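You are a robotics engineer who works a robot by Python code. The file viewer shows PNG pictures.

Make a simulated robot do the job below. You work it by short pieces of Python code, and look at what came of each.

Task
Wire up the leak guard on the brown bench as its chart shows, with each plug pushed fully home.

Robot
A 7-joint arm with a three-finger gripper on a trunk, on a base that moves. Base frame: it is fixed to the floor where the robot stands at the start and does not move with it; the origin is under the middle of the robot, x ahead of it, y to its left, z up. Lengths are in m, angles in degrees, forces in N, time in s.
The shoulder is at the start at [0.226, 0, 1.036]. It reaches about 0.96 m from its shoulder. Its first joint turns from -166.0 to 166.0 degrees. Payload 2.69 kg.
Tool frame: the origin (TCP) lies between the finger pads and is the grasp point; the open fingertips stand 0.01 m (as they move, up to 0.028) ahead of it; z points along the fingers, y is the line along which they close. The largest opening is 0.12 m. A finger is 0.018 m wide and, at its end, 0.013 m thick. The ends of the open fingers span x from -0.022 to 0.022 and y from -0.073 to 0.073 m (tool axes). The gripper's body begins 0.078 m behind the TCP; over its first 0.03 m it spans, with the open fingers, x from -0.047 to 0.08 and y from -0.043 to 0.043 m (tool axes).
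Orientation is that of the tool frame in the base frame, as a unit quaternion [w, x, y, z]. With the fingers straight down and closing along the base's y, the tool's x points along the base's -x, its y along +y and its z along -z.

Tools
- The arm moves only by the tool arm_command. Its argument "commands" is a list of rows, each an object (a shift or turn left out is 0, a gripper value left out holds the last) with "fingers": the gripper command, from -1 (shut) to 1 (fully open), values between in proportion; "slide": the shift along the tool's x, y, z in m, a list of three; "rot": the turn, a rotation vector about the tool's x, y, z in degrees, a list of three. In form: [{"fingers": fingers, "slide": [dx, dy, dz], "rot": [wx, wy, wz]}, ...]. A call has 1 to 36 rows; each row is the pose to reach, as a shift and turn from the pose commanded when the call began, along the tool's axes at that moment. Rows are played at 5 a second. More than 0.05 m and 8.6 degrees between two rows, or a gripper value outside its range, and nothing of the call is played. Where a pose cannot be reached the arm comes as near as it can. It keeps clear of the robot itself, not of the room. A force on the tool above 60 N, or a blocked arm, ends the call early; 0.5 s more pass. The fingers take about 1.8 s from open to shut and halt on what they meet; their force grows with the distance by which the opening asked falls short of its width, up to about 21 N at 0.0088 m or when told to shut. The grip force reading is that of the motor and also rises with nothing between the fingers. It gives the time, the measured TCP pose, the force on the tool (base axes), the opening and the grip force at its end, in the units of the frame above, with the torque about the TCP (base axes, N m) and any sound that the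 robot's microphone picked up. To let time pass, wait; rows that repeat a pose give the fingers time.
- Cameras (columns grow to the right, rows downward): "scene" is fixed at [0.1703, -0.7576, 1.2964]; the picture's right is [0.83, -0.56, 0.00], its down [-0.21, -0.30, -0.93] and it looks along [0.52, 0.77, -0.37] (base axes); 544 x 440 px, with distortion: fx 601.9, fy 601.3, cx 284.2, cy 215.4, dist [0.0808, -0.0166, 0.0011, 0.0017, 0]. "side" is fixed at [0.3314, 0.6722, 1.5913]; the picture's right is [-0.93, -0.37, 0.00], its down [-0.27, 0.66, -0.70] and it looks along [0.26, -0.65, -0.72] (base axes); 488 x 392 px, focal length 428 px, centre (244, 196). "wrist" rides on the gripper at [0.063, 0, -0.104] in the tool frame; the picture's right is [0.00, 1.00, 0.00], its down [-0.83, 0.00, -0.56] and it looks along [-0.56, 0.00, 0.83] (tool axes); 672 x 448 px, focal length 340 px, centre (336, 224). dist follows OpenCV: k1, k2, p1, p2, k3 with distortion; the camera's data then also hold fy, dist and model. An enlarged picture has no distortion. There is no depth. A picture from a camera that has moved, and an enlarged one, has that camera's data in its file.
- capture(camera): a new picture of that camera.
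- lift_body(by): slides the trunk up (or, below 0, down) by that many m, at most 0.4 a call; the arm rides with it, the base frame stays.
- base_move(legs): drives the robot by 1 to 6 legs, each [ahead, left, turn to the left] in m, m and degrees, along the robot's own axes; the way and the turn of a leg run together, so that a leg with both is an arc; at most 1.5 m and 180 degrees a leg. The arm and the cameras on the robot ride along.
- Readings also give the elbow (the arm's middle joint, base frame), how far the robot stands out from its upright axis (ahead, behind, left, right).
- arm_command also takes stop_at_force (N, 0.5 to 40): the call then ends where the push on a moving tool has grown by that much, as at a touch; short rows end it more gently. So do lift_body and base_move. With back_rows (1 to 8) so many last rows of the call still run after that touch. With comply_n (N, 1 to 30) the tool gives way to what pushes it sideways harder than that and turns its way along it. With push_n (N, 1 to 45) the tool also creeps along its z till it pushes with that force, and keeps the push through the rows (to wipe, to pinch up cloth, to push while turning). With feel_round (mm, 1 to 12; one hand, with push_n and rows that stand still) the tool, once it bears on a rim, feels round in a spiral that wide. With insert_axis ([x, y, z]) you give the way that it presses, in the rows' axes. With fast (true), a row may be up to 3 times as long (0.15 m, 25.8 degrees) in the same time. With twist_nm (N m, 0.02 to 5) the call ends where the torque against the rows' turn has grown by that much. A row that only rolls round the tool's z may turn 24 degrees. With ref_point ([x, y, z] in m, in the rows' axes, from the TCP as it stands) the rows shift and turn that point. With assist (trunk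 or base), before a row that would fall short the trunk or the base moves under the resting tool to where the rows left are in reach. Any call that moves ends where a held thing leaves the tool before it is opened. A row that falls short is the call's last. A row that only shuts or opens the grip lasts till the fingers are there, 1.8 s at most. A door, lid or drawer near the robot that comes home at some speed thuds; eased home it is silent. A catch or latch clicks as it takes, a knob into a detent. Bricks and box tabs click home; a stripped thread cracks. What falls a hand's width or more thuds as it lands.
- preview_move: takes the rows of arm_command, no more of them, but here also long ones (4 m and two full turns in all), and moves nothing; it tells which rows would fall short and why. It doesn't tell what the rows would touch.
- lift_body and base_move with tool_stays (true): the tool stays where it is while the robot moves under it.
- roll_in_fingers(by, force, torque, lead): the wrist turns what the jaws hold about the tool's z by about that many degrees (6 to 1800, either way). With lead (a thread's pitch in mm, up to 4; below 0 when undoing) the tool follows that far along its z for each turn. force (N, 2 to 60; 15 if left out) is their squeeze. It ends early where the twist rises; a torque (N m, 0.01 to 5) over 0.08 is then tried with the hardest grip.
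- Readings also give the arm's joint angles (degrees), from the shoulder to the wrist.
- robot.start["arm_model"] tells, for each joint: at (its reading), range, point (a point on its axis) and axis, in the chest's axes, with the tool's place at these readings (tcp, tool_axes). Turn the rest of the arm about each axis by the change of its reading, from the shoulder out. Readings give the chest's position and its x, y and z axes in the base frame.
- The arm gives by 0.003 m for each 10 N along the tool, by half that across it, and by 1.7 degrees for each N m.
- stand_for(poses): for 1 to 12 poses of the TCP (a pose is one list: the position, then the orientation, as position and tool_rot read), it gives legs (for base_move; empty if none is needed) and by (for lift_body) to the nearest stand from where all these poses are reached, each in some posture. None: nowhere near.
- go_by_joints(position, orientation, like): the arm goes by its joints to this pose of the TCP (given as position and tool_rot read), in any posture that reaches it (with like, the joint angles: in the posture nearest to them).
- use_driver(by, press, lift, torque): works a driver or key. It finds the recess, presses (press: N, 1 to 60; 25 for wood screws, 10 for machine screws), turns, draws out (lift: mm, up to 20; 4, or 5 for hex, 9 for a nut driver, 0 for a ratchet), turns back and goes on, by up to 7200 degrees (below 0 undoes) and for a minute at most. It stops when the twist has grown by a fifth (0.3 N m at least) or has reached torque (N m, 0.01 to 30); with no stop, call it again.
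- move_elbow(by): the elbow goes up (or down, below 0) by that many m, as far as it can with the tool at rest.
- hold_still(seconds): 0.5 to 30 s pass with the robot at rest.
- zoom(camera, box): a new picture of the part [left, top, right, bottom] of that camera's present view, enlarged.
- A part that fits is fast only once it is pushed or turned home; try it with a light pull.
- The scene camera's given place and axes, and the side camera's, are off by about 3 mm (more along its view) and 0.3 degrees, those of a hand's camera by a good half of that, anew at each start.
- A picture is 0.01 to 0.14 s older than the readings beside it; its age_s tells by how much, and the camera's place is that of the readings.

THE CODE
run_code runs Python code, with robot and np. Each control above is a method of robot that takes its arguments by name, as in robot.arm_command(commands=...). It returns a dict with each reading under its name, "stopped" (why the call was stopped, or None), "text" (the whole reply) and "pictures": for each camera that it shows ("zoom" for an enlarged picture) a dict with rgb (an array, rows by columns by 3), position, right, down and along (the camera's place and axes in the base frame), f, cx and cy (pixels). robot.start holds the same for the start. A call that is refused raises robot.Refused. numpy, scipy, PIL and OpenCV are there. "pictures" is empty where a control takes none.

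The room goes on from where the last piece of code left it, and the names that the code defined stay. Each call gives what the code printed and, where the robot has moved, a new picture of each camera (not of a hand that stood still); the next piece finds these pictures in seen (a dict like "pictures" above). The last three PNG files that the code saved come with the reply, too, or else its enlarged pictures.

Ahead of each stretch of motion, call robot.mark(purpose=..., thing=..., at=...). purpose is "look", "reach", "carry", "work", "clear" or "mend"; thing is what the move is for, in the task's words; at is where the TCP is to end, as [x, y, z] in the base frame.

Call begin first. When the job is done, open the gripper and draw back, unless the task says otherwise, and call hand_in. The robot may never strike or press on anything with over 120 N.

Request:
begin()

```text
The code runs in /workdir/runs/start0.
t: 0.0
position: [0.4253, 0.246, 1.0603]
tool_rot: [0.0, 0.0, 1.0, 0.0]
contact_force: [-0.3, 0.2, -0.6]
wrist_torque: [0.01, 0.0, -0.03]
gripper_width: 0.12
gripper_force: 0.1
joint angles: [12.3, 103.0, -52.0, 122.4, 123.6, -112.7, 121.6]
elbow: [0.5713, -0.0482, 1.1398]
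trunk travel left (down, up): [-0.613, 0.0]
robot x, y, heading: [0.0011, -0.0002, 0.1]
stands out: [0.645, 0.306, 0.327, 0.306]
chest position: [0.1253, 0.0008, 1.0371]
chest axes: [[1.0, 0.0, 0.0], [0.0, 1.0, 0.0], [0.0, 0.0, 1.0]]
at 0 s; pictures: scene, wrist, side
```

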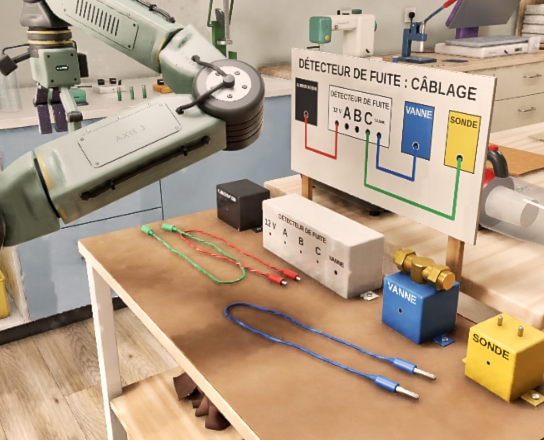

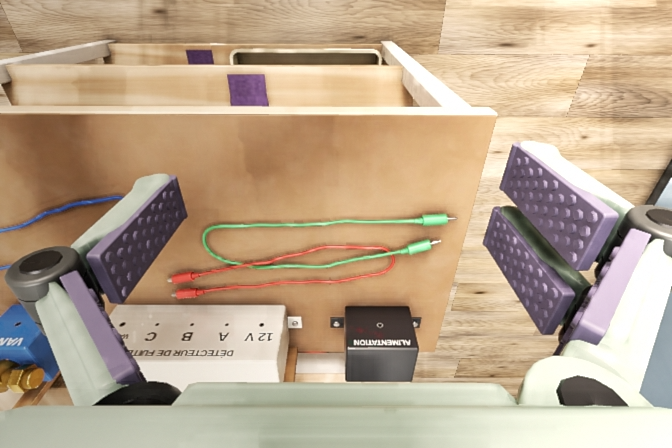

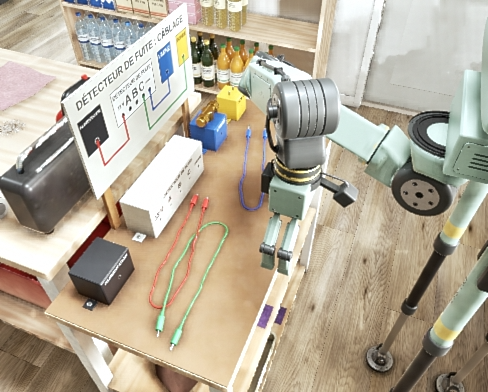

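```python
import numpy as np, cv2
from PIL import Image
print(robot.start.keys())
print(robot.start['arm_model'])
for k,v in robot.start['pictures'].items():
    print(k,{a:(b if a!='rgb' else b.shape) for a,b in v.items()})
def save(p,name):
    Image.fromarray(np.asarray(p['rgb']).astype(np.uint8)).save(name)
z=robot.zoom(camera='scene',box=[280,40,500,240]); print({a:(b if a!='rgb' else b.shape) for a,b in z['pictures']['zoom'].items()}); save(z['pictures']['zoom'],'a.png')
z=robot.zoom(camera='scene',box=[205,165,395,315]); save(z['pictures']['zoom'],'b.png')
z=robot.zoom(camera='scene',box=[354,240,544,420]); save(z['pictures']['zoom'],'c.png')
```

```text
dict_keys(['stopped', 'text', 't', 'position', 'tool_rot', 'contact_force', 'wrist_torque', 'gripper_width', 'gripper_force', 'joint angles', 'elbow', 'trunk travel left (down, up)', 'robot x, y, heading', 'stands out', 'chest position', 'chest axes', 'pictures', 'arm_model'])
{'at': [12.33, 102.99, -52.01, 122.44, 123.64, -112.67, 121.56], 'range': [[-164.0, 164.0], [-66.0, 124.0], [-147.0, 147.0], [2.0, 147.0], [-164.0, 164.0], [-115.0, 115.0], [-172.0, 172.0]], 'point': [[0.1, 0.0, 0.1], [0.1, 0.0, 0.0], [0.2028, -0.0225, 0.0243], [0.4439, -0.0467, 0.1021], [0.4172, 0.0528, 0.1646], [0.2991, 0.2453, 0.2589], [0.2991, 0.2453, 0.1889]], 'axis': [[0.0, 0.0, -1.0], [-0.2136, -0.9769, 0.0], [0.9519, -0.2081, 0.2248], [-0.3046, -0.5634, 0.768], [-0.4827, 0.7864, 0.3855], [0.8523, 0.523, 0.0004], [0.0003, 0.0003, -1.0]], 'slides': [False, False, False, False, False, False, False], 'tcp': [0.2991, 0.2454, 0.0235], 'tool_axes': [[-1.0, 0.0004, -0.0003], [0.0004, 1.0, 0.0003], [0.0003, 0.0003, -1.0]]}
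scene {'position': array([ 0.1703, -0.7576,  1.2964]), 'right': array([ 0.8258, -0.564 ,  0.    ]), 'down': array([-0.2075, -0.3038, -0.9299]), 'along': array([ 0.5244,  0.7679, -0.3679]), 'f': 601.9, 'cx': 284.2, 'cy': 215.4, 'fy': 601.3, 'dist': array([ 0.0808, -0.0166,  0.0011,  0.0017,  0.    ]), 'model': 'radial', 'age_s': 0.034, 'rgb': (440, 544, 3)}
wrist {'position': array([0.3617, 0.2434, 1.1643]), 'right': array([-0.0049,  1.    , -0.0011]), 'down': array([0.831 , 0.0046, 0.5564]), 'along': array([ 0.5564,  0.0017, -0.831 ]), 'f': 340.0, 'cx': 336.0, 'cy': 224.0, 'age_s': 0.027, 'rgb': (448, 672, 3)}
side {'position': array([0.3314, 0.6722, 1.5913]), 'right': array([-0.9282, -0.372 ,  0.    ]), 'down': array([-0.2664,  0.6648, -0.6979]), 'along': array([ 0.2596, -0.6478, -0.7162]), 'f': 427.9, 'cx': 244.0, 'cy': 196.0, 'age_s': 0.036, 'rgb': (392, 488, 3)}
{'position': array([ 0.1703, -0.7576,  1.2964]), 'right': array([ 0.8258, -0.564 ,  0.    ]), 'down': array([-0.2075, -0.3038, -0.9299]), 'along': array([ 0.5244,  0.7679, -0.3679]), 'f': 1334.4, 'cx': 40.3, 'cy': 386.9, 'age_s': 0.034, 'rgb': (442, 544, 3)}
at 0 s; pictures: a.png, b.png, c.png
```

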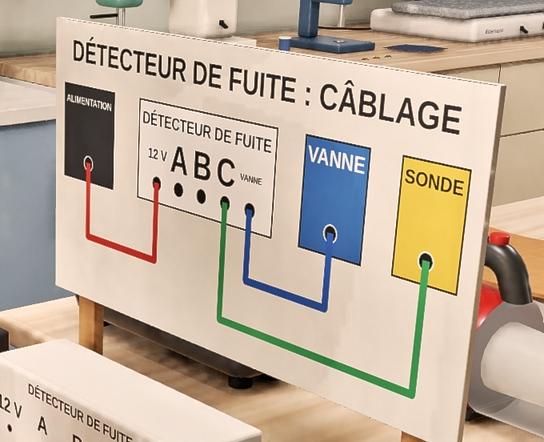

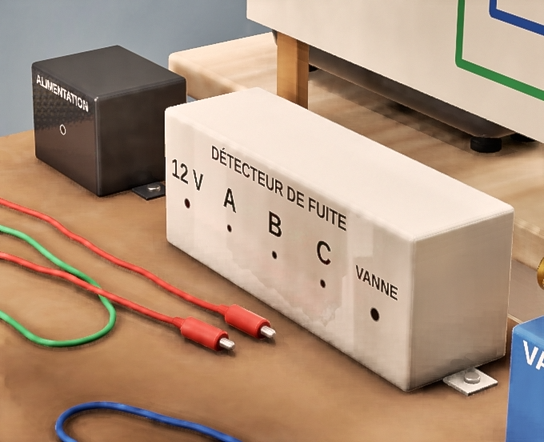

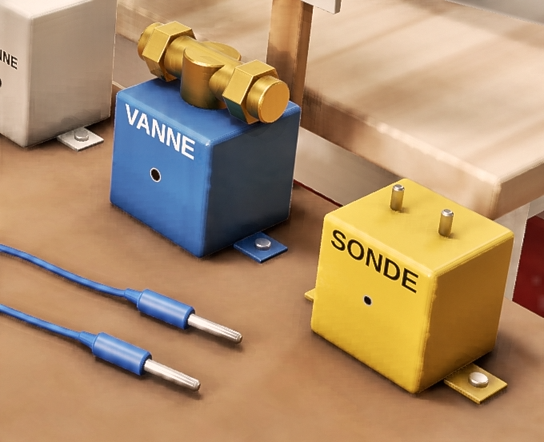

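```python
P={}
def Z(cam,box,name):
    z=robot.zoom(camera=cam,box=box); p=z['pictures']['zoom']; P[name]=p; save(p,name+'.png'); print(name,p['rgb'].shape,p['f'],p['cx'],p['cy']); return p
for k,v in robot.start['pictures'].items(): P['s_'+k]=v
Z('wrist',[150,240,290,333],'w1')
Z('wrist',[340,185,480,278],'w2')
Z('wrist',[90,290,310,400],'w3')
```

```text
w1 (448, 672, 3) 1632.2 892.8 -76.0
w2 (448, 672, 3) 1632.2 -19.2 188.0
w3 (448, 672, 3) 1038.6 751.4 -145.6
at 0 s; pictures: w1.png, w2.png, w3.png
```

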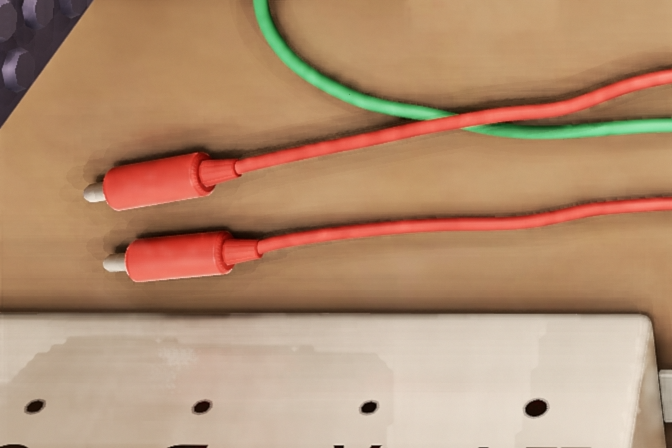

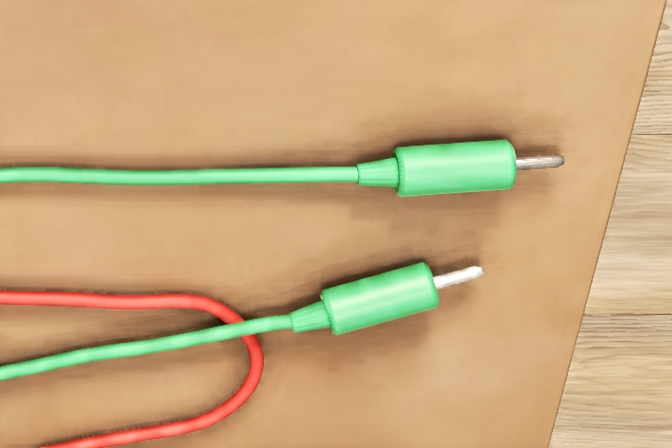

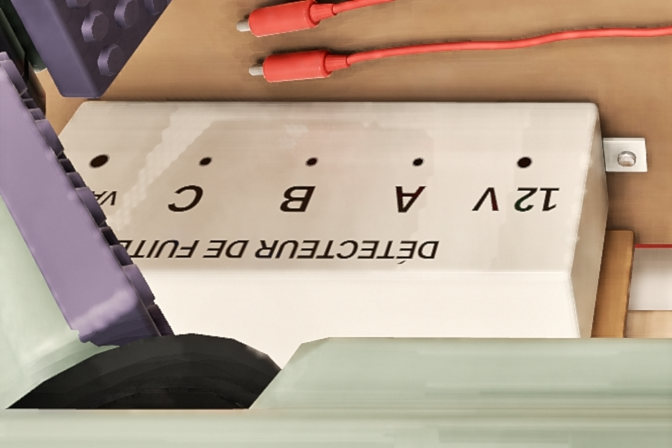

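```python
Z('side',[130,270,230,360],'d1')
Z('side',[115,130,245,240],'d2')
Z('side',[180,80,290,170],'d3')
```

```text
d1 (392, 488, 3) 1863.7 522.8 -322.3
d2 (392, 488, 3) 1524.8 472.1 235.2
d3 (392, 488, 3) 1863.7 283.2 505.2
at 0 s; pictures: d1.png, d2.png, d3.png
```

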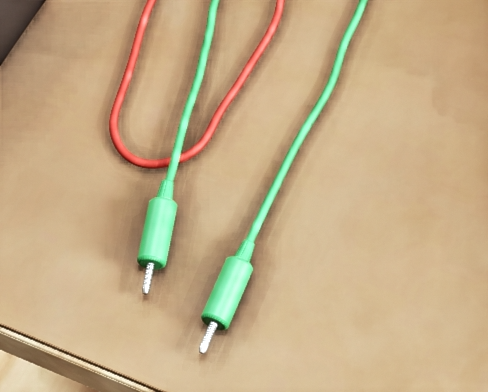

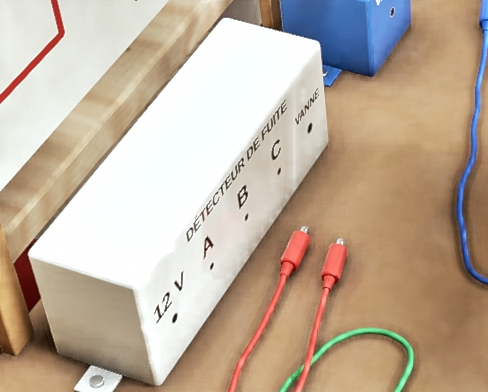

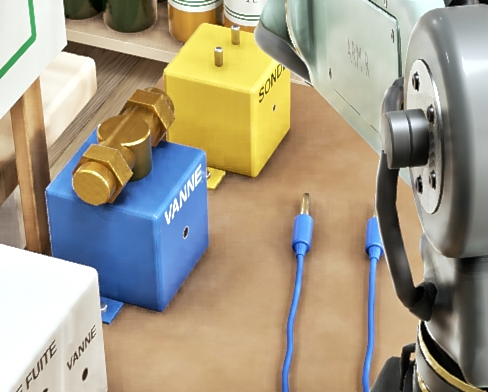

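```python
Z('scene',[125,200,225,280],'c1')
Z('scene',[245,215,345,295],'c2')
Z('scene',[355,340,455,420],'c3')
```

```text
c1 (442, 544, 3) 3294.5 867.4 86.3
c2 (442, 544, 3) 3275.4 213.3 5.5
c3 (442, 544, 3) 3311.0 -384.7 -675.5
at 0 s; pictures: c1.png, c2.png, c3.png
```

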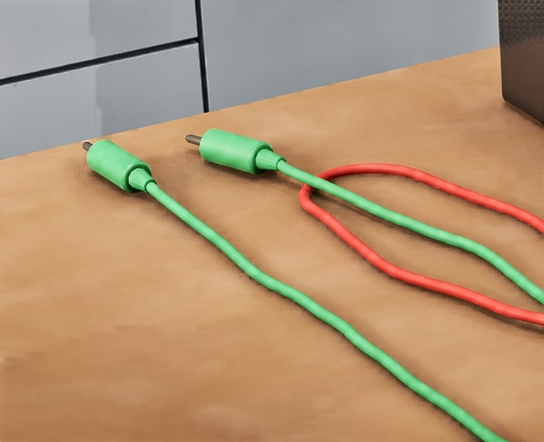

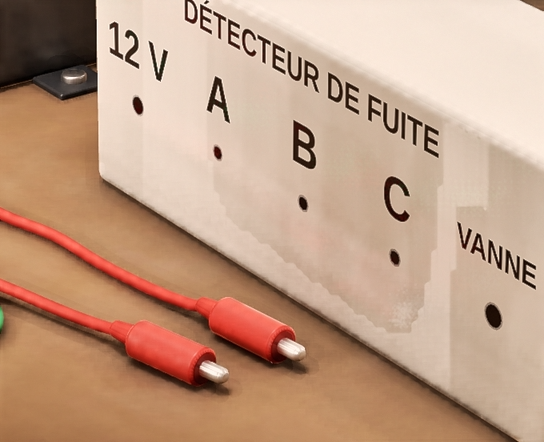

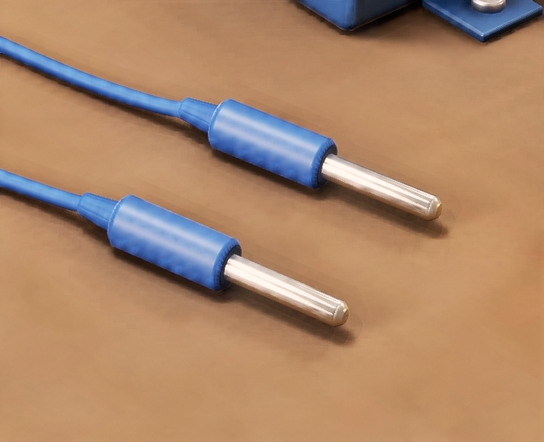

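```python
from scipy.optimize import least_squares
from scipy.spatial.transform import Rotation as Rot
np.set_printoptions(precision=4,suppress=True,linewidth=160)
def ray(p,u,v):
    if isinstance(p,str): p=P[p]
    x=(u-p['cx'])/p['f']; y=(v-p['cy'])/p.get('fy',p['f'])
    if 'dist' in p:
        K=np.array([[p['f'],0,p['cx']],[0,p['fy'],p['cy']],[0,0,1]])
        x,y=cv2.undistortPoints(np.array([[[u,v]]],float),K,np.array(p['dist']))[0,0]
    d=x*np.array(p['right'])+y*np.array(p['down'])+np.array(p['along'])
    return np.array(p['position']),d/np.linalg.norm(d)
def proj(p,X):
    if isinstance(p,str): p=P[p]
    d=np.array(X)-p['position']; z=d@p['along']
    return np.array([p['cx']+p['f']*(d@p['right'])/z,p['cy']+p['f']*(d@p['down'])/z])
def tri(obs):
    A=np.zeros((3,3));b=np.zeros(3);R=[]
    for n,u,v in obs:
        o,d=ray(n,u,v); M=np.eye(3)-np.outer(d,d); A+=M;b+=M@o;R.append((o,M))
    X=np.linalg.solve(A,b)
    return X,[round(1000*np.linalg.norm(M@(X-o)),1) for o,M in R]
def onz(n,u,v,z):
    o,d=ray(n,u,v); return o+d*(z-o[2])/d[2]
def onx(n,u,v,x):
    o,d=ray(n,u,v); return o+d*(x-o[0])/d[0]
Z('scene',[205,165,395,315],'cb'); Z('scene',[354,240,544,420],'cc')
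obs={
'12V':[('w3',524,162),('c2',138,105),('d2',175,318)],
'A':[('w3',418,162),('c2',217.5,152.5),('d2',212,266)],
'B':[('w3',312,161.5),('c2',303.5,203),('d2',246.5,217)],
'C':[('w3',206,161),('c2',395,257.5),('d2',279,171.5)],
'V':[('w3',99.5,161),('c2',493.5,315),('d2',310,128)],
'VAN':[('cc',155,174.5),('d3',186,233)],
'SON':[('cc',367.5,300.5),('d3',274.5,107)],
'g1tip':[('w2',564,160),('c1',84,145),('d1',203,352)],
'g2tip':[('w2',483,270),('c1',186,137.5),('d1',145.5,293)],
'g1back':[('w2',358,174),('c1',150,186),('d1',249,241)],
'g2back':[('w2',292,322),('c1',281,165),('d1',168.5,181)],
'r1tip':[('w1',85,194),('c2',226,376),('d2',341,239)],
'r2tip':[('w1',104,264),('c2',303,354),('d2',306,227)],
'r1back':[('w1',238,168),('c2',112,328),('d2',326,287)],
'r2back':[('w1',260,247),('c2',197,305),('d2',284,275)],
'b2tip':[('c3',438,209),('d3',307,194)],
'b2back':[('c3',180,109),('d3',300.5,256)],
'b1back':[('c3',80,204),('d3',374,260)],
}
X={}
for k,o in obs.items():
    X[k],e=tri(o); print(k,X[k],e)
Z('wrist',[320,290,440,390],'w4')
Z('scene',[205,170,285,235],'c4')
Z('side',[55,225,155,315],'d4')
```

```text
cb (442, 544, 3) 1728.3 227.0 150.4
cc (442, 544, 3) 1490.0 -129.8 -59.8
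12V [0.7525 0.1374 0.8394] [np.float64(1.1), np.float64(4.1), np.float64(3.5)]
A [0.7526 0.0877 0.8395] [np.float64(1.3), np.float64(4.1), np.float64(3.5)]
B [0.7528 0.0378 0.8395] [np.float64(1.3), np.float64(4.0), np.float64(3.6)]
C [ 0.7529 -0.012   0.8394] [np.float64(1.2), np.float64(3.9), np.float64(3.5)]
V [ 0.7529 -0.0618  0.8397] [np.float64(1.3), np.float64(3.8), np.float64(3.4)]
VAN [ 0.7522 -0.212   0.8399] [np.float64(3.3), np.float64(3.3)]
SON [ 0.7524 -0.367   0.8406] [np.float64(3.5), np.float64(3.5)]
g1tip [0.5907 0.3951 0.8046] [np.float64(2.2), np.float64(4.3), np.float64(2.8)]
g2tip [0.6272 0.3806 0.8043] [np.float64(1.9), np.float64(4.4), np.float64(3.2)]
g1back [0.5958 0.3418 0.8049] [np.float64(1.9), np.float64(4.3), np.float64(3.4)]
g2back [0.6441 0.3296 0.8064] [np.float64(1.9), np.float64(4.4), np.float64(3.4)]
r1tip [0.6986 0.0037 0.806 ] [np.float64(1.2), np.float64(4.0), np.float64(3.5)]
r2tip [0.7273 0.002  0.8061] [np.float64(1.2), np.float64(3.9), np.float64(3.2)]
r1back [0.687  0.0515 0.807 ] [np.float64(1.6), np.float64(5.0), np.float64(4.6)]
r2back [0.7199 0.051  0.8061] [np.float64(1.4), np.float64(4.7), np.float64(4.2)]
b2tip [ 0.71   -0.3227  0.8073] [np.float64(3.3), np.float64(3.3)]
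b2back [ 0.6885 -0.2567  0.8066] [np.float64(3.8), np.float64(3.8)]
b1back [ 0.6413 -0.2718  0.8064] [np.float64(3.5), np.float64(3.5)]
w4 (448, 672, 3) 1523.3 138.9 -295.7
c4 (442, 544, 3) 4086.2 537.8 308.1
d4 (392, 488, 3) 1863.7 849.4 -126.3
at 0 s; pictures: w4.png, c4.png, d4.png
```

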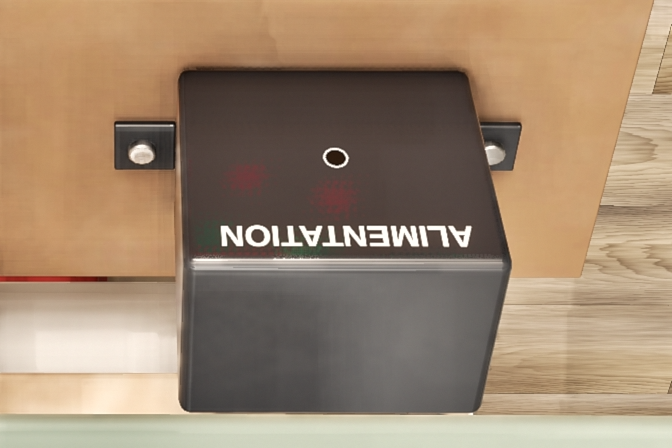

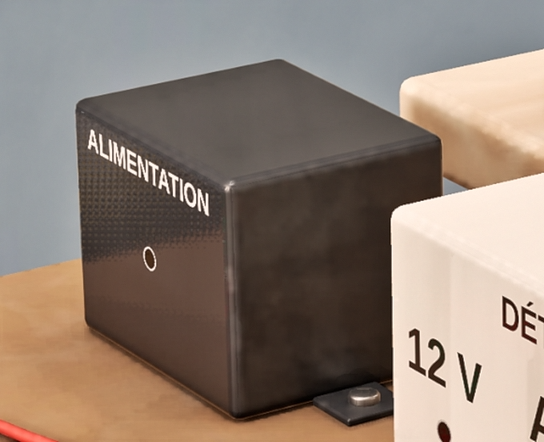

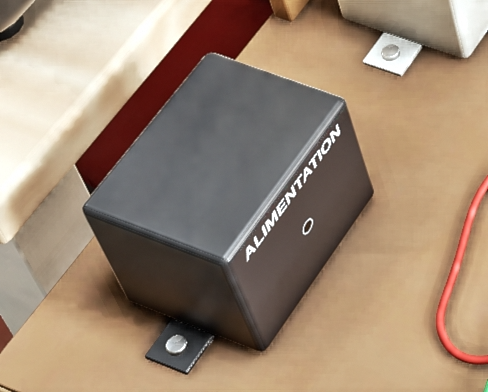

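```python
obs['ALI']=[('w4',335.5,158),('c4',150,259),('d4',307.5,226.5)]
obs['ALIc1']=[('w4',192,263),('c4',228,184),('d4',343,97)]
obs['ALIc2']=[('w4',508,263),('c4',79,103),('d4',226,261)]
obs['scr1']=[('w3',627,157),('d2',96.5,380),('d4',391,50)]
CAM={}
for n in P:
    CAM[n]={'w':'wrist','c':'scene','d':'side'}.get(n[0]) or n[2:]
TOOL={n:(np.array(robot.start['position']),np.array(robot.start['tool_rot'])) for n in P if CAM[n]=='wrist'}
def qR(q): return Rot.from_quat([q[1],q[2],q[3],q[0]]).as_matrix()
def Rq(R):
    q=Rot.from_matrix(R).as_quat(); return [q[3],q[0],q[1],q[2]]
CAL={'scene':np.zeros(6),'side':np.zeros(6),'wrist':np.zeros(6)}
def camfix(n,cal=None):
    cal=cal or CAL
    p=P[n]; c=cal[CAM[n]]
    B=np.array([p['right'],p['down'],p['along']]).T
    u,s,vt=np.linalg.svd(B); B=u@vt
    B2=B@Rot.from_rotvec(c[3:]).as_matrix()
    q=dict(p); q['position']=np.array(p['position'])+B@c[:3]; q['right'],q['down'],q['along']=B2.T
    return q
def bundle(obs,extra=None,verbose=True):
    global CAL
    keys=list(obs)
    X0=np.concatenate([tri(obs[k])[0] for k in keys])
    cams=['scene','side','wrist']
    sig={'scene':[.002,.002,.004]+[np.radians(.2)]*3,'side':[.002,.002,.004]+[np.radians(.2)]*3,'wrist':[.0012,.0012,.002]+[np.radians(.12)]*3}
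    def res(v):
        cal={c:v[6*i:6*i+6] for i,c in enumerate(cams)}
        r=[cal[c]/sig[c] for c in cams]
        cf={}
        XX={k:v[18+3*j:21+3*j] for j,k in enumerate(keys)}
        for k in keys:
            for n,u,w in obs[k]:
                if n not in cf: cf[n]=camfix(n,cal)
                s=1.0 if k in('12V','A','B','C','V','VAN','SON','ALI') else 2.5
                r.append((proj(cf[n],XX[k])-[u,w])/s)
        if extra: r.append(extra(XX))
        return np.concatenate(r)
    s=least_squares(res,np.concatenate([np.zeros(18),X0]),x_scale=1e-3,loss='soft_l1')
    CAL={c:s.x[6*i:6*i+6] for i,c in enumerate(cams)}
    XX={k:s.x[18+3*j:21+3*j] for j,k in enumerate(keys)}
    if verbose:
        for c in cams: print(c,CAL[c][:3]*1000,np.degrees(CAL[c][3:]))
        for k in keys: print(k,XX[k],[float(np.round(np.linalg.norm(proj(camfix(n),XX[k])-[u,w]),1)) for n,u,w in obs[k]])
    return XX
def extra(XX):
    S=['12V','A','B','C','V','VAN','SON','ALI']
    z=np.array([XX[k][2] for k in S])
    return np.concatenate([(z-z.mean())/0.0003,[(XX['12V'][1]-XX['V'][1]-0.2)/0.0005]])
X=bundle(obs,extra)
def topview(p,z,name,x0=0.42,x1=0.9,y0=-0.5,y1=0.48,res=0.001):
    xs=np.arange(x1,x0,-res); ys=np.arange(y1,y0,-res)
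    G=np.stack(np.meshgrid(xs,ys,indexing='ij'),-1); G=np.concatenate([G,np.full(G.shape[:2]+(1,),z)],-1)
    d=G-p['position']; zz=d@p['along']; a=(d@p['right'])/zz; b=(d@p['down'])/zz
    if 'dist' in p:
        k1,k2,p1,p2,k3=p['dist']; r2=a*a+b*b; k=1+k1*r2+k2*r2*r2
        a,b=a*k+2*p1*a*b+p2*(r2+2*a*a),b*k+p1*(r2+2*b*b)+2*p2*a*b
    im=cv2.remap(np.asarray(p['rgb']).astype(np.uint8),(p['cx']+p['f']*a-0.5).astype(np.float32),(p['cy']+p.get('fy',p['f'])*b-0.5).astype(np.float32),cv2.INTER_CUBIC)
    im=np.ascontiguousarray(im)
    for x in np.arange(0.3,1.0,0.1):
        r=int(round((x1-x)/res)); cv2.line(im,(0,r),(im.shape[1],r),(90,90,90),1); cv2.putText(im,'%.1f'%x,(2,r-2),0,0.4,(0,0,0))
    for y in np.arange(-0.5,0.5,0.1):
        c=int(round((y1-y)/res)); cv2.line(im,(c,0),(c,im.shape[0]),(90,90,90),1); cv2.putText(im,'%.1f'%y,(c+2,12),0,0.4,(0,0,0))
    if name: Image.fromarray(im).save(name)
    return im
topview(camfix('s_scene'),0.802,'t1.png'); topview(camfix('s_side'),0.802,'t2.png'); topview(camfix('s_wrist'),0.802,'t3.png');
```

```text
scene [ 1.3086 -0.2887 -0.6358] [0.1652 0.1095 0.0766]
side [-0.0913  1.0327 -0.9019] [-0.1255  0.0275  0.0108]
wrist [-0.0476 -0.1687 -0.5189] [-0.0063  0.0091  0.0265]
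12V [0.7539 0.1382 0.8394] [0.6, 0.3, 0.0]
A [0.7538 0.0882 0.8394] [0.3, 0.1, 0.1]
B [0.754  0.0382 0.8393] [0.1, 0.1, 0.1]
C [ 0.754  -0.0116  0.8393] [0.1, 0.2, 0.2]
V [ 0.754  -0.0616  0.8394] [0.2, 0.4, 0.3]
VAN [ 0.7536 -0.2112  0.8393] [0.3, 0.5]
SON [ 0.7537 -0.3666  0.8393] [0.1, 0.2]
g1tip [0.592  0.3967 0.8054] [0.8, 0.6, 1.4]
g2tip [0.6285 0.382  0.805 ] [0.2, 0.2, 0.2]
g1back [0.5969 0.3433 0.8056] [0.6, 0.4, 0.8]
g2back [0.6454 0.331  0.8069] [0.7, 0.5, 0.8]
r1tip [0.6994 0.0043 0.806 ] [0.2, 0.1, 0.5]
r2tip [0.7283 0.0024 0.8062] [0.3, 0.0, 0.8]
r1back [0.6877 0.0525 0.8067] [0.9, 1.9, 2.2]
r2back [0.7208 0.0517 0.8059] [0.7, 1.3, 1.3]
b2tip [ 0.7113 -0.3219  0.8063] [0.1, 0.3]
b2back [ 0.6896 -0.2556  0.8055] [0.3, 0.9]
b1back [ 0.6425 -0.2705  0.8053] [0.2, 0.5]
ALI [0.7542 0.3082 0.8392] [0.4, 0.3, 0.7]
ALIc1 [0.756  0.2606 0.8779] [1.8, 0.4, 3.7]
ALIc2 [0.7562 0.356  0.8772] [1.3, 1.2, 0.4]
scr1 [0.7948 0.1795 0.803 ] [2.2, 0.9, 1.6]
at 0 s; pictures: t1.png, t2.png, t3.png
```

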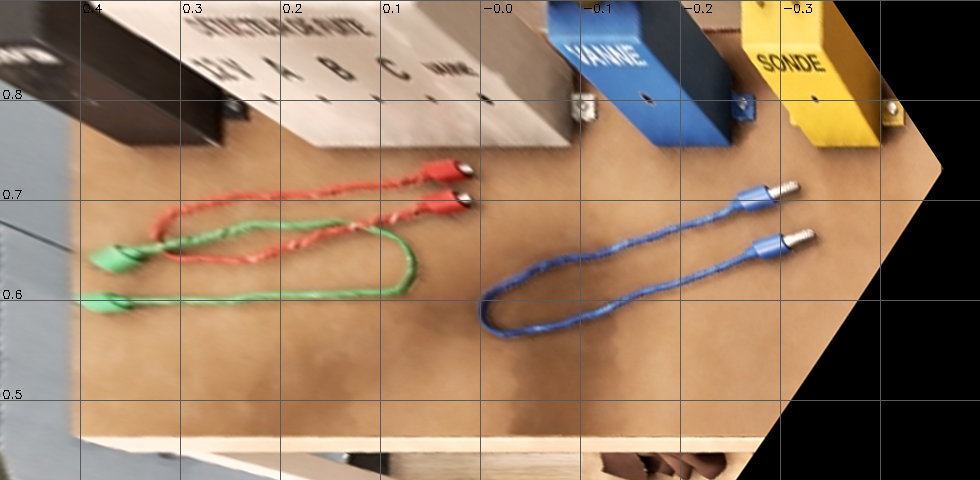

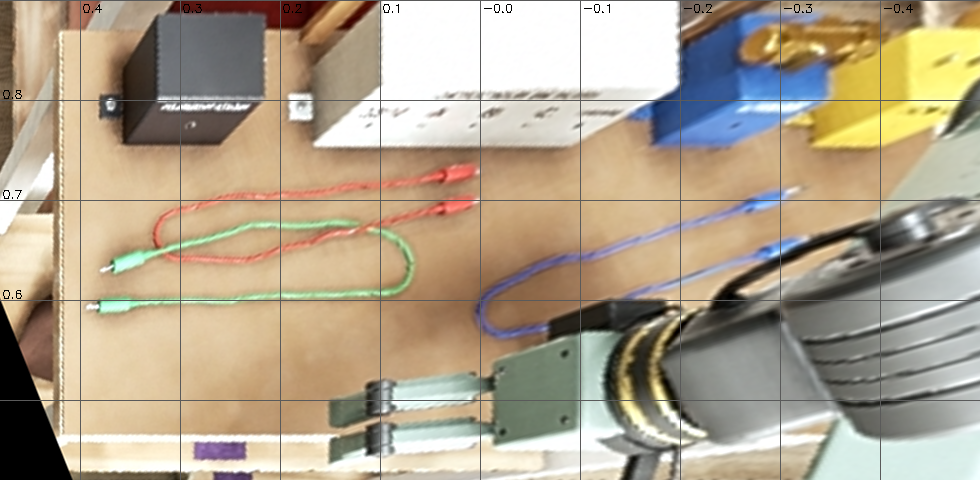

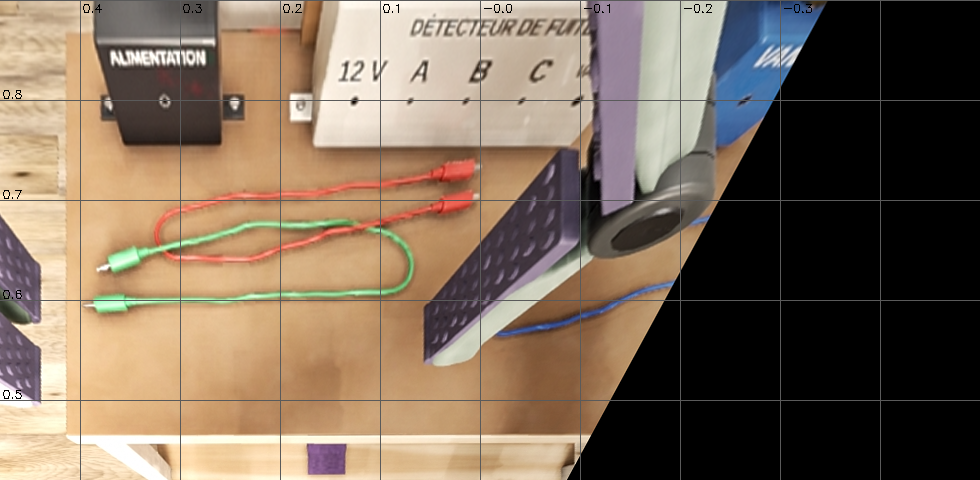

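```python
def Z(cam,box,name):
    z=robot.zoom(camera=cam,box=[int(round(b)) for b in box]); p=z['pictures']['zoom']; P[name]=p; CAM[name]=cam; save(p,name+'.png'); return p
def trif(o): return tri([(camfix(n),u,v) for n,u,v in o])
Z('scene',[0,20,140,150],'g1'); Z('side',[230,150,370,290],'g2'); Z('wrist',[460,120,672,420],'g3')
print('chart TL',trif([('s_scene',292,48),('s_side',62,99)]))
print('chart TR',trif([('s_scene',496,76),('s_side',186,2)]))
print('chart BL',trif([('s_scene',291,170),('s_side',96,198)]))
print('det top corner',trif([('cb',165,110),('d2',134,289)]),trif([('cb',413,241),('d2',319,41)]))
print('valve top corner',trif([('cc',210,143),('d3',205,151)]),trif([('cc',117,91),('d3',155,218)]))
print('brass',trif([('cc',212,50),('d3',124,128)]))
print('sonde pins',trif([('cc',398,186),('d3',218,49)]),trif([('cc',447,211),('d3',236,27)]))
```

```text
chart TL (array([0.8527, 0.2054, 1.1773]), [np.float64(3.8), np.float64(3.8)])
chart TR (array([ 0.8517, -0.2521,  1.1766]), [np.float64(0.3), np.float64(0.3)])
chart BL (array([0.8533, 0.2074, 0.9354]), [np.float64(3.1), np.float64(3.1)])
det top corner (array([0.7563, 0.1679, 0.8968]), [np.float64(0.3), np.float64(0.3)]) (array([ 0.7556, -0.0913,  0.8974]), [np.float64(0.8), np.float64(0.8)])
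valve top corner (array([ 0.7555, -0.2498,  0.8779]), [np.float64(0.1), np.float64(0.1)]) (array([ 0.7561, -0.1723,  0.878 ]), [np.float64(0.3), np.float64(0.3)])
brass (array([ 0.7937, -0.2112,  0.9108]), [np.float64(0.4), np.float64(0.4)])
sonde pins (array([ 0.7893, -0.3507,  0.8877]), [np.float64(0.2), np.float64(0.2)]) (array([ 0.7886, -0.3811,  0.888 ]), [np.float64(0.3), np.float64(0.3)])
at 0 s; pictures: g1.png, g2.png, g3.png
```

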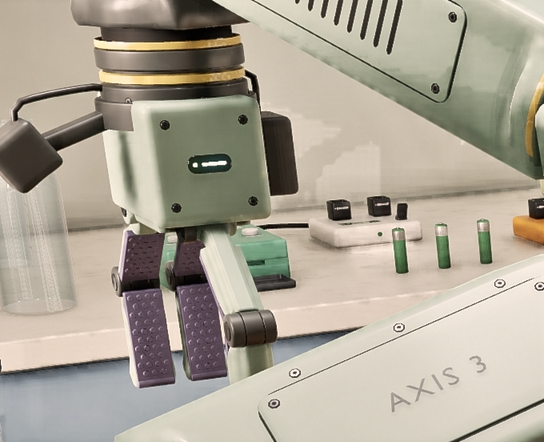

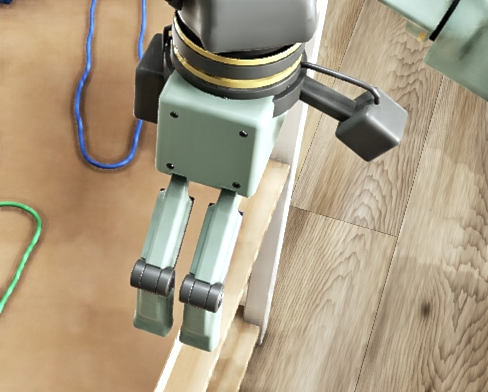

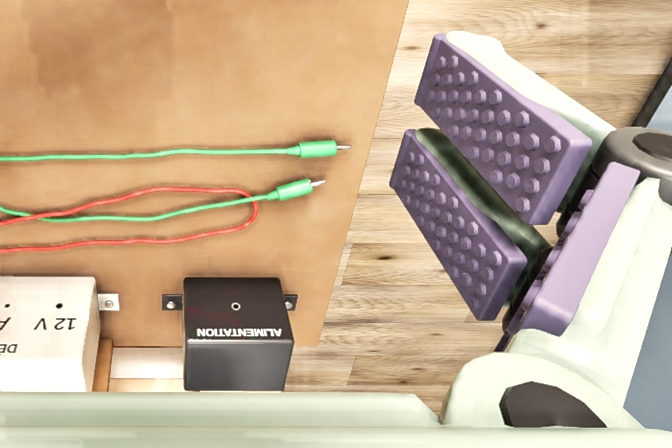

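```python
p0=np.array(robot.start['position']); R0=qR(robot.start['tool_rot'])
def totool(Xw,p=p0,R=R0): return R.T@(np.array(Xw)-p)
def onplane(n,u,v,pt,nrm):
    o,d=ray(camfix(n),u,v); return o+d*((np.array(pt)-o)@nrm)/(d@nrm)
for uv in [(436,34),(415,102),(590,140),(540,225),(408,130),(390,185),(527,262),(487,320)]:
    print(uv,totool(onplane('g3',*uv,p0+R0[:,1]*0.06,R0[:,1])))
print('knuckle (single finger, x=-0.011 side / x=+0.011 side)')
for uv in [(237,329)]: print(totool(onplane('g1',*uv,p0+R0[:,0]*0.011,R0[:,0])))
for uv in [(117,279)]: print(totool(onplane('g1',*uv,p0+R0[:,0]*0.024,R0[:,0])))
print('base of single',totool(onplane('g1',205,228,p0+R0[:,0]*0.009,R0[:,0])))
print('body corners',[totool(onplane('g1',*uv,p0-R0[:,1]*0.036,R0[:,1])) for uv in [(145,232),(270,218),(140,103),(258,97)]])
zt=0.799
def ptz(n,u,v,z): return onplane(n,u,v,[0,0,z],np.array([0,0,1.]))
# plug sizes
a=[ptz('w2',*uv,0.806) for uv in [(398,171),(515,164),(564,160),(358,174),(456,143),(458,194)]]
print('green body',np.linalg.norm(a[1]-a[0]),'pin',np.linalg.norm(a[2]-a[1]),'boot',np.linalg.norm(a[3]-a[0]))
o=camfix('w2'); print('dia',50/o['f']*((a[0]-o['position'])@o['along']))
AM=robot.start['arm_model']
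def FK(q,chest):
    T=np.eye(4); pts=[]
    for i in range(7):
        ax=np.array(AM['axis'][i]);ax=ax/np.linalg.norm(ax); pt=np.array(AM['point'][i])
        pts.append((T@np.r_[pt,1])[:3]+chest)
        Rm=Rot.from_rotvec(ax*np.radians(q[i]-AM['at'][i])).as_matrix()
        M=np.eye(4);M[:3,:3]=Rm;M[:3,3]=pt-Rm@pt; T=T@M
    return (T@np.r_[AM['tcp'],1])[:3]+chest, T[:3,:3]@np.array(AM['tool_axes']).T, pts
print(FK(AM['at'],np.array(robot.start['chest position'])))
def Rdown(yaw,roll=0,pitch=0):
    # yaw: heading of the plug (tool -x) from base +x
    return Rot.from_euler('ZYX',[yaw,pitch,roll],degrees=True).as_matrix()@np.diag([-1.,1,-1])
def rows_for(poses,pc,Rc,fingers=None):
    rows=[]
    for i,(p,R) in enumerate(poses):
        r={'slide':[float(x) for x in Rc.T@(np.array(p)-pc)],'rot':[float(x) for x in Rot.from_matrix(Rc.T@R).as_rotvec(degrees=True)]}
        if fingers is not None and fingers[i] is not None: r['fingers']=float(fingers[i])
        rows.append(r)
    return rows
for name,pp,yaw in [('g2',[0.637,0.355,0.83],108),('g1',[0.594,0.366,0.83],95),('b2',[0.695,-0.275,0.83],-72),('r1',[0.69,0.035,0.83],-76),('SON',[0.73,-0.367,0.86],0),('ALI',[0.73,0.308,0.86],0),('C',[0.73,0,0.86],0)]:
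    r=robot.preview_move(commands=rows_for([(pp,Rdown(yaw))],p0,R0)); print(name,r['text'])
print(r.keys())
```

```text
(436, 34) [0.0215 0.06   0.0109]
(415, 102) [0.0035 0.06   0.0109]
(590, 140) [ 0.0241  0.06   -0.0402]
(540, 225) [ 0.0068  0.06   -0.0396]
(408, 130) [-0.0043  0.06    0.0102]
(390, 185) [-0.0228  0.06    0.0107]
(527, 262) [-0.0006  0.06   -0.0409]
(487, 320) [-0.0182  0.06   -0.0393]
knuckle (single finger, x=-0.011 side / x=+0.011 side)
[ 0.011  -0.0921 -0.044 ]
[ 0.024   0.063  -0.0427]
base of single [ 0.009  -0.0539 -0.0823]
body corners [array([ 0.0306, -0.036 , -0.0801]), array([-0.0252, -0.036 , -0.0811]), array([ 0.0249, -0.036 , -0.1355]), array([-0.0264, -0.036 , -0.135 ])]
green body 0.030391914649917005 pin 0.012638514998063273 boot 0.010422217185705298
dia 0.013127956451415844
(array([0.4244, 0.2462, 1.0606]), array([[-1.    ,  0.0004,  0.0003],
       [ 0.0004,  1.    ,  0.0003],
       [-0.0003,  0.0003, -1.    ]]), [array([0.2253, 0.0008, 1.1371]), array([0.2253, 0.0008, 1.0371]), array([ 0.3281, -0.0217,  1.0614]), array([ 0.5692, -0.0459,  1.1392]), array([0.5425, 0.0536, 1.2017]), array([0.4244, 0.2461, 1.296 ]), array([0.4244, 0.2461, 1.226 ])])
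g2 every row is in reach
g1 every row is in reach
b2 every row is in reach
r1 every row is in reach
SON every row is in reach
ALI every row is in reach
C every row is in reach
dict_keys(['stopped', 'text', 'every row is in reach', 'pictures'])
at 0 s; pictures: scene, wrist, side
```

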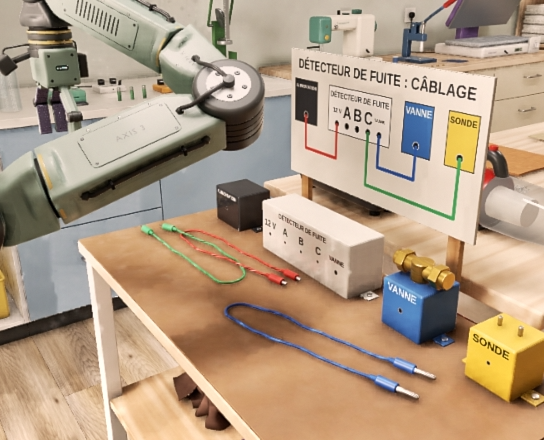

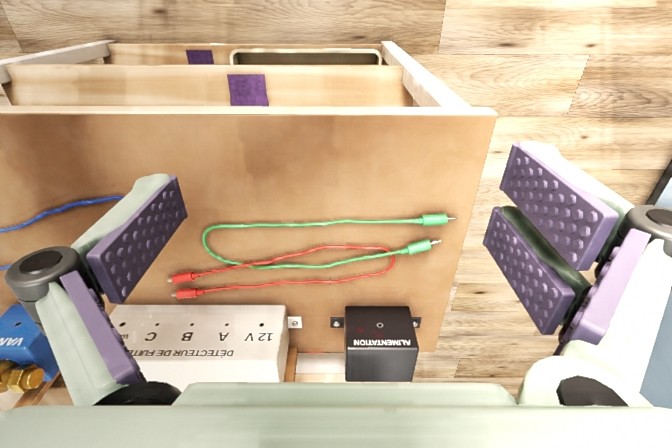

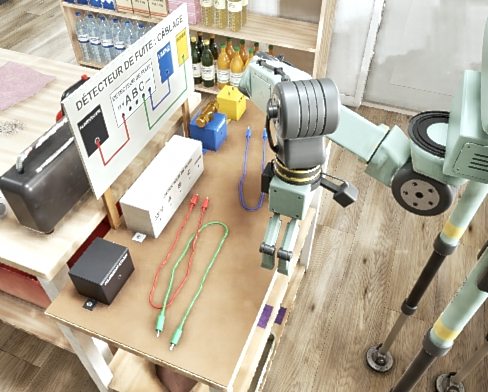

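```python
from scipy.interpolate import CubicSpline, PchipInterpolator
ST={'p':p0.copy(),'R':R0.copy(),'f':1.0,'last':robot.start}
def fw(w): return w/0.06-1
def eul(R):
    return Rot.from_matrix(R@np.diag([-1.,1,-1])).as_euler('ZYX',degrees=True)  # yaw,pitch,roll
def pose6(p,R): return np.r_[p,eul(R)]
def path(wps,vmax=0.042,wmax=7.5,ramp=3.0,nmin=2):
    """wps: [x,y,z,yaw,pitch,roll]; smooth path from the commanded pose, eased at both ends"""
    W=np.array([pose6(ST['p'],ST['R'])]+[list(w)+[0]*(6-len(w)) for w in wps],float)
    def dist(a,b): return np.maximum(np.linalg.norm((b-a)[...,:3],axis=-1)/vmax,np.linalg.norm((b-a)[...,3:],axis=-1)/wmax)
    s=np.r_[0,np.cumsum(np.maximum(dist(W[:-1],W[1:]),1e-6)**0.75)]
    f=PchipInterpolator(s,W) if len(W)>2 else (lambda t: W[0]+np.outer(t/s[-1],W[1]-W[0]))
    t=np.linspace(0,s[-1],600); D=f(t); L=np.r_[0,np.cumsum(dist(D[:-1],D[1:]))]+np.arange(600)*1e-12
    n=max(nmin,int(np.ceil(L[-1])))
    while True:
        k=np.arange(n)+0.5; v=np.minimum(1,np.minimum(k,n-k)/ramp)
        if v.sum()>=L[-1]: break
        n+=1
    u=np.cumsum(v)/v.sum()*L[-1]
    Q=f(np.interp(u,L,t))
    return [(q[:3],Rdown(q[3],roll=q[5],pitch=q[4])) for q in Q]
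def show(r):
    print('t',r['t'],'stopped',r['stopped'],'\n pos',r['position'],'eul',eul(qR(r['tool_rot'])),'F',r['contact_force'],'T',r['wrist_torque'],'w',r['gripper_width'],'gf',r['gripper_force'],'\n q',r['joint angles'],'elbow',r['elbow'])
def play(poses,fingers=None,check=True,full=False,**kw):
    rows=rows_for(poses,ST['p'],ST['R'],fingers)
    if check:
        pr=robot.preview_move(commands=rows)
        if 'every row is in reach' not in pr['text']:
            print('PREVIEW',pr['text']); raise RuntimeError('not in reach')
    r=robot.arm_command(commands=rows,**kw)
    if r['stopped'] or kw.get('push_n') or kw.get('comply_n'):
        ST['p']=np.array(r['position']); ST['R']=qR(r['tool_rot'])
    else:
        ST['p'],ST['R']=np.array(poses[-1][0]),poses[-1][1]
    if fingers is not None:
        ff=[f for f in fingers if f is not None]
        if ff: ST['f']=ff[-1]
    ST['last']=r
    if full or r['stopped'] or 'sound' in r['text'] or 'short' in r['text']: print(r['text'])
    else: show(r)
    return r
def cur():
    r=ST['last']; return np.array(r['position']),qR(r['tool_rot'])
def Z(cam,box,name):
    z=robot.zoom(camera=cam,box=[int(round(b)) for b in box]); p=z['pictures']['zoom']; P[name]=p; CAM[name]=cam; TOOL[name]=cur(); save(p,name+'.png'); return p
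SIZE={'scene':(544,440),'side':(488,392),'wrist':(672,448)}
def ZA(cam,Xw,wpx,name):
    """zoom around a world point"""
    c=robot.capture(camera=cam)['pictures'][cam]; P['_c']=c; CAM['_c']=cam
    u,v=proj(camfix('_c'),Xw); W,H=SIZE[cam]; h=wpx*H/W
    l=np.clip(u-wpx/2,0,W-wpx); t=np.clip(v-h/2,0,H-h)
    return Z(cam,[l,t,l+wpx,t+h],name)
for nm,pts in [('b2',[(180,109),(218,124),(326,165),(441,210)]),('b1',[(80,204),(118,220),(230,265),(347,315)])]:
    a=[ptz('c3',*uv,0.8057) for uv in pts]; d=a[3]-a[1]
    print(nm,np.array(a),np.degrees(np.arctan2(d[1],d[0])),[np.linalg.norm(a[i+1]-a[i]) for i in range(3)])
a=[ptz('c3',*uv,0.8057) for uv in [(218,124),(326,165),(441,210)]]
d=(a[2]-a[0]);d/=np.linalg.norm(d); yaw=np.degrees(np.arctan2(d[1],d[0])); g=a[1]-0.025*d
ps=path([[0.62,-0.13,0.96,yaw*0.75],[g[0],g[1],0.868,yaw]])
print(len(ps),g,yaw)
n=len(ps); fs=list(np.interp(np.arange(n),[0,n-5],[1,fw(0.030)]))
robot.mark(purpose='reach',thing='first plug of the blue lead',at=[float(g[0]),float(g[1]),0.8285])
r=play(ps,fs,full=True)
```

```text
b2 [[ 0.6894 -0.2558  0.8057]
 [ 0.6928 -0.2659  0.8057]
 [ 0.7026 -0.2935  0.8057]
 [ 0.7123 -0.3221  0.8057]] -70.81344674292161 [np.float64(0.01069071705560128), np.float64(0.029275363432591274), np.float64(0.03017662606071739)]
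b1 [[ 0.642  -0.2709  0.8057]
 [ 0.6453 -0.2808  0.8057]
 [ 0.6554 -0.3085  0.8057]
 [ 0.6646 -0.3371  0.8057]] -71.10396649385726 [np.float64(0.010423402008306845), np.float64(0.029488656686828554), np.float64(0.03002663107398074)]
18 [ 0.6944 -0.2699  0.8057] -70.81344674292161
t: 4.0
position: [0.6946, -0.2701, 0.8679]
tool_rot: [0.001, 0.578, 0.816, 0.002]
contact_force: [-0.5, -0.1, 0.0]
wrist_torque: [-0.04, -0.01, 0.01]
gripper_width: 0.0294
gripper_force: 0.0
joint angles: [77.2, 95.2, -85.4, 93.7, 95.6, -94.1, 87.6]
elbow: [0.3377, -0.3399, 1.075]
joints allow a turn about the tool's z of: [80.0, -260.0]
trunk travel left (down, up): [-0.613, 0.0]
robot x, y, heading: [0.0011, -0.0002, 0.1]
stands out: [0.742, 0.306, 0.306, 0.403]
chest position: [0.1255, -0.0003, 1.037]
chest axes: [[1.0, 0.0, 0.0001], [0.0, 1.0, 0.0], [-0.0001, 0.0, 1.0]]
at 4 s; pictures: scene, wrist, side
```

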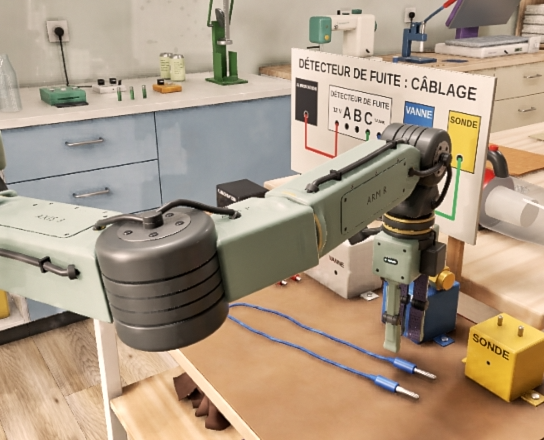

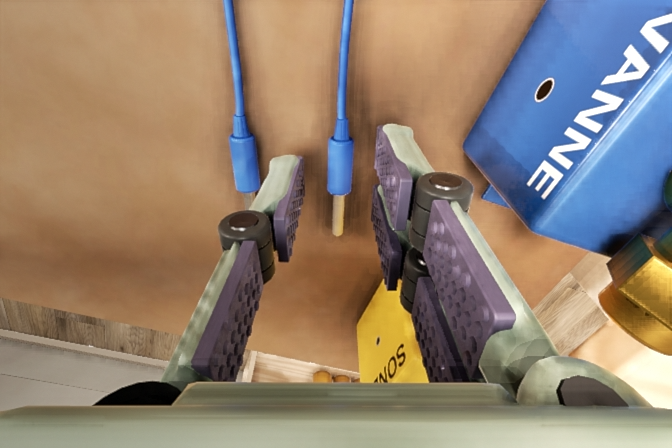

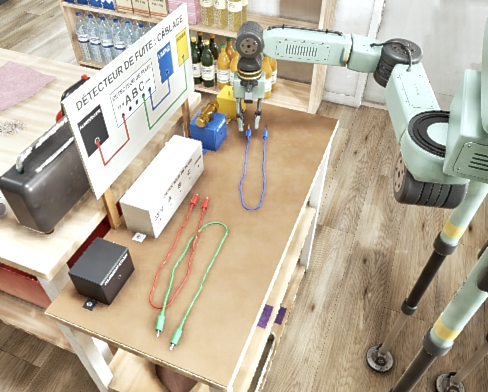

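```python
Z('wrist',[240,110,438,242],'w5'); Z('scene',[360,290,460,390],'c5'); Z('wrist',[470,40,620,140],'w6')
```

```text
at 4 s; pictures: w5.png, c5.png, w6.png
```

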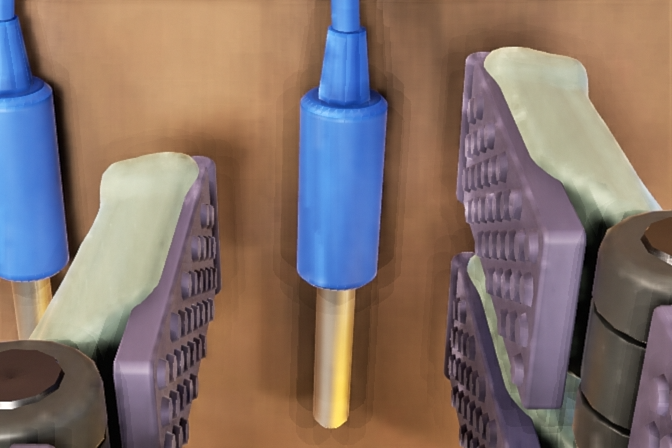

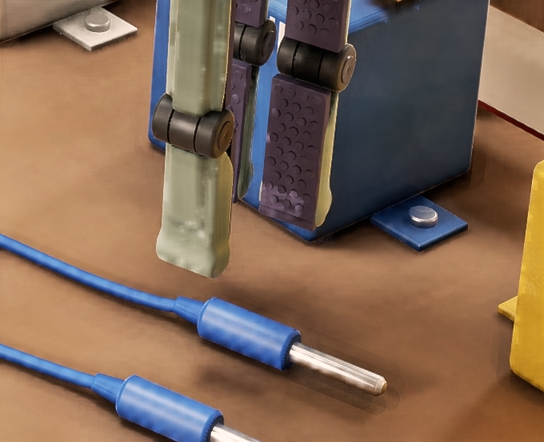

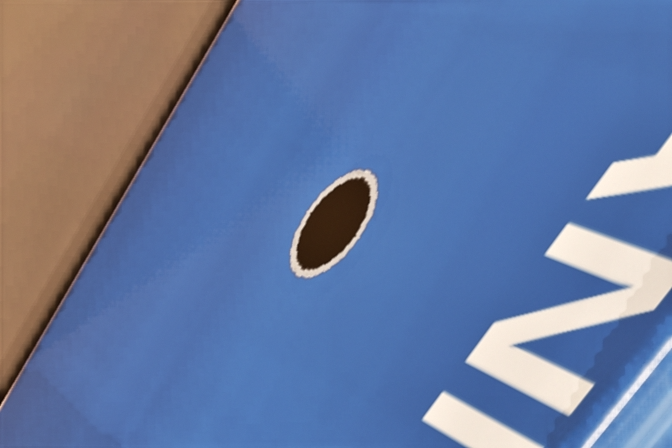

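```python
pc,Rc=cur(); w=P['w5']
print('given cam in tool',totool(w['position'],pc,Rc),Rc.T@w['right'],Rc.T@w['down'],Rc.T@w['along'])
w=P['s_wrist'];print('given cam in tool',totool(w['position']),R0.T@w['right'],R0.T@w['down'],R0.T@w['along'])
# tool pose from the picture's own (more precise) camera data
FING=[('w5',-1,0.009,213,157),('w5',-1,-0.009,221,291),('w5',1,0.022,466,54),('w5',1,0.004,457,198),('w5',1,-0.004,452,256),('w5',1,-0.022,445,373),
      ('g3',1,0.022,436,33),('g3',1,0.004,414,103),('g3',1,-0.004,408,129),('g3',1,-0.022,389,185),('s_wrist',-1,0.009,178,176),('s_wrist',-1,-0.009,187,215.5)]
TOOL['g3']=(p0,R0)
obs['VAN']=[('cc',155,174.5),('d3',186,233),('w6',334,223.5)]
obs['b2tip']=[('c3',441,210),('d3',307,193),('w5',331,424),('c5',385,386)]
obs['b2back']=[('c3',180,109),('d3',300.5,256),('w5',346,32),('c5',177,307)]
SOCK=['12V','A','B','C','V','VAN','SON','ALI']
def bundle(verbose=True):
    global CAL,FP
    keys=list(obs)
    X0=np.concatenate([tri(obs[k])[0] for k in keys])
    cams=['scene','side','wrist']
    sig={'scene':[.002,.002,.004]+[np.radians(.2)]*3,'side':[.002,.002,.004]+[np.radians(.2)]*3,'wrist':[.0015,.0015,.002]+[np.radians(.17)]*3}
    def res(v):
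        cal={c:v[6*i:6*i+6] for i,c in enumerate(cams)}
        r=[cal[c]/sig[c] for c in cams]; cf={}
        def C(n):
            if n not in cf: cf[n]=camfix(n,cal)
            return cf[n]
        fp=v[18:21]
        XX={k:v[21+3*j:24+3*j] for j,k in enumerate(keys)}
        for k in keys:
            for n,u,w in obs[k]:
                dz=(XX[k]-P[n]['position'])@P[n]['along']
                s=(1.0 if k in SOCK else 2.5); s=np.hypot(s,0.0003*P[n]['f']/dz*(CAM[n]=='wrist'))
                r.append((proj(C(n),XX[k])-[u,w])/s)
        for n,sg,x,u,w in FING:
            h,zt=(0.0147+fp[0],0.028+fp[1]) if n=='w5' else (0.06+fp[0],0.01+fp[2])
            pt,Rt=TOOL[n]
            r.append((proj(C(n),pt+Rt@[x,sg*h,zt])-[u,w])/(P[n]['f']*0.0004/0.14))
        r.append(fp/[0.001,0.001,0.0007])
        r.append(extra(XX))
        return np.concatenate(r)
    s=least_squares(res,np.concatenate([np.zeros(21),X0]),x_scale=1e-3,loss='soft_l1')
    CAL={c:s.x[6*i:6*i+6] for i,c in enumerate(cams)}; FP=s.x[18:21]
    XX={k:s.x[21+3*j:24+3*j] for j,k in enumerate(keys)}
    if verbose:
        for c in cams: print(c,CAL[c][:3]*1000,np.degrees(CAL[c][3:]))
        print('finger',FP)
        for k in keys:
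            if k in SOCK or verbose>1: print(k,XX[k],[float(np.round(np.linalg.norm(proj(camfix(n),XX[k])-[u,w]),1)) for n,u,w in obs[k]])
    return XX
X=bundle(2)
w=camfix('w5');print('fitted cam in tool',totool(w['position'],pc,Rc),Rc.T@w['right'],Rc.T@w['down'],Rc.T@w['along'])
zc=(X['b2tip'][2]+X['b2back'][2])/2
print([totool(ptz('w5',*uv,zc),pc,Rc) for uv in [(301,105),(387,108),(297,268),(378,271),(331,424)]])
```

```text
given cam in tool [ 0.0627 -0.0021 -0.1052] [0.0037 1.     0.0025] [-0.8309  0.0045 -0.5566] [-0.5565 -0.      0.8308]
given cam in tool [ 0.0636 -0.0026 -0.104 ] [0.0049 1.     0.0011] [-0.831   0.0046 -0.5564] [-0.5564  0.0017  0.831 ]
Traceback (most recent call last):
  File "code11", line 48, in <module>
    X=bundle(2)
  File "code11", line 39, in bundle
    s=least_squares(res,np.concatenate([np.zeros(21),X0]),x_scale=1e-3,loss='soft_l1')
  File "code11", line 35, in res
    r.append((proj(C(n),pt+Rt@[x,sg*h,zt])-[u,w])/(P[n]['f']*0.0004/0.14))
                           ~~^~~~~~~~~~~~
ValueError: matmul: Input operand 1 has a mismatch in its core dimension 0, with gufunc signature (n?,k),(k,m?)->(n?,m?) (size 3 is different from 4)
at 4 s; pictures: none, as the robot has not moved
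```

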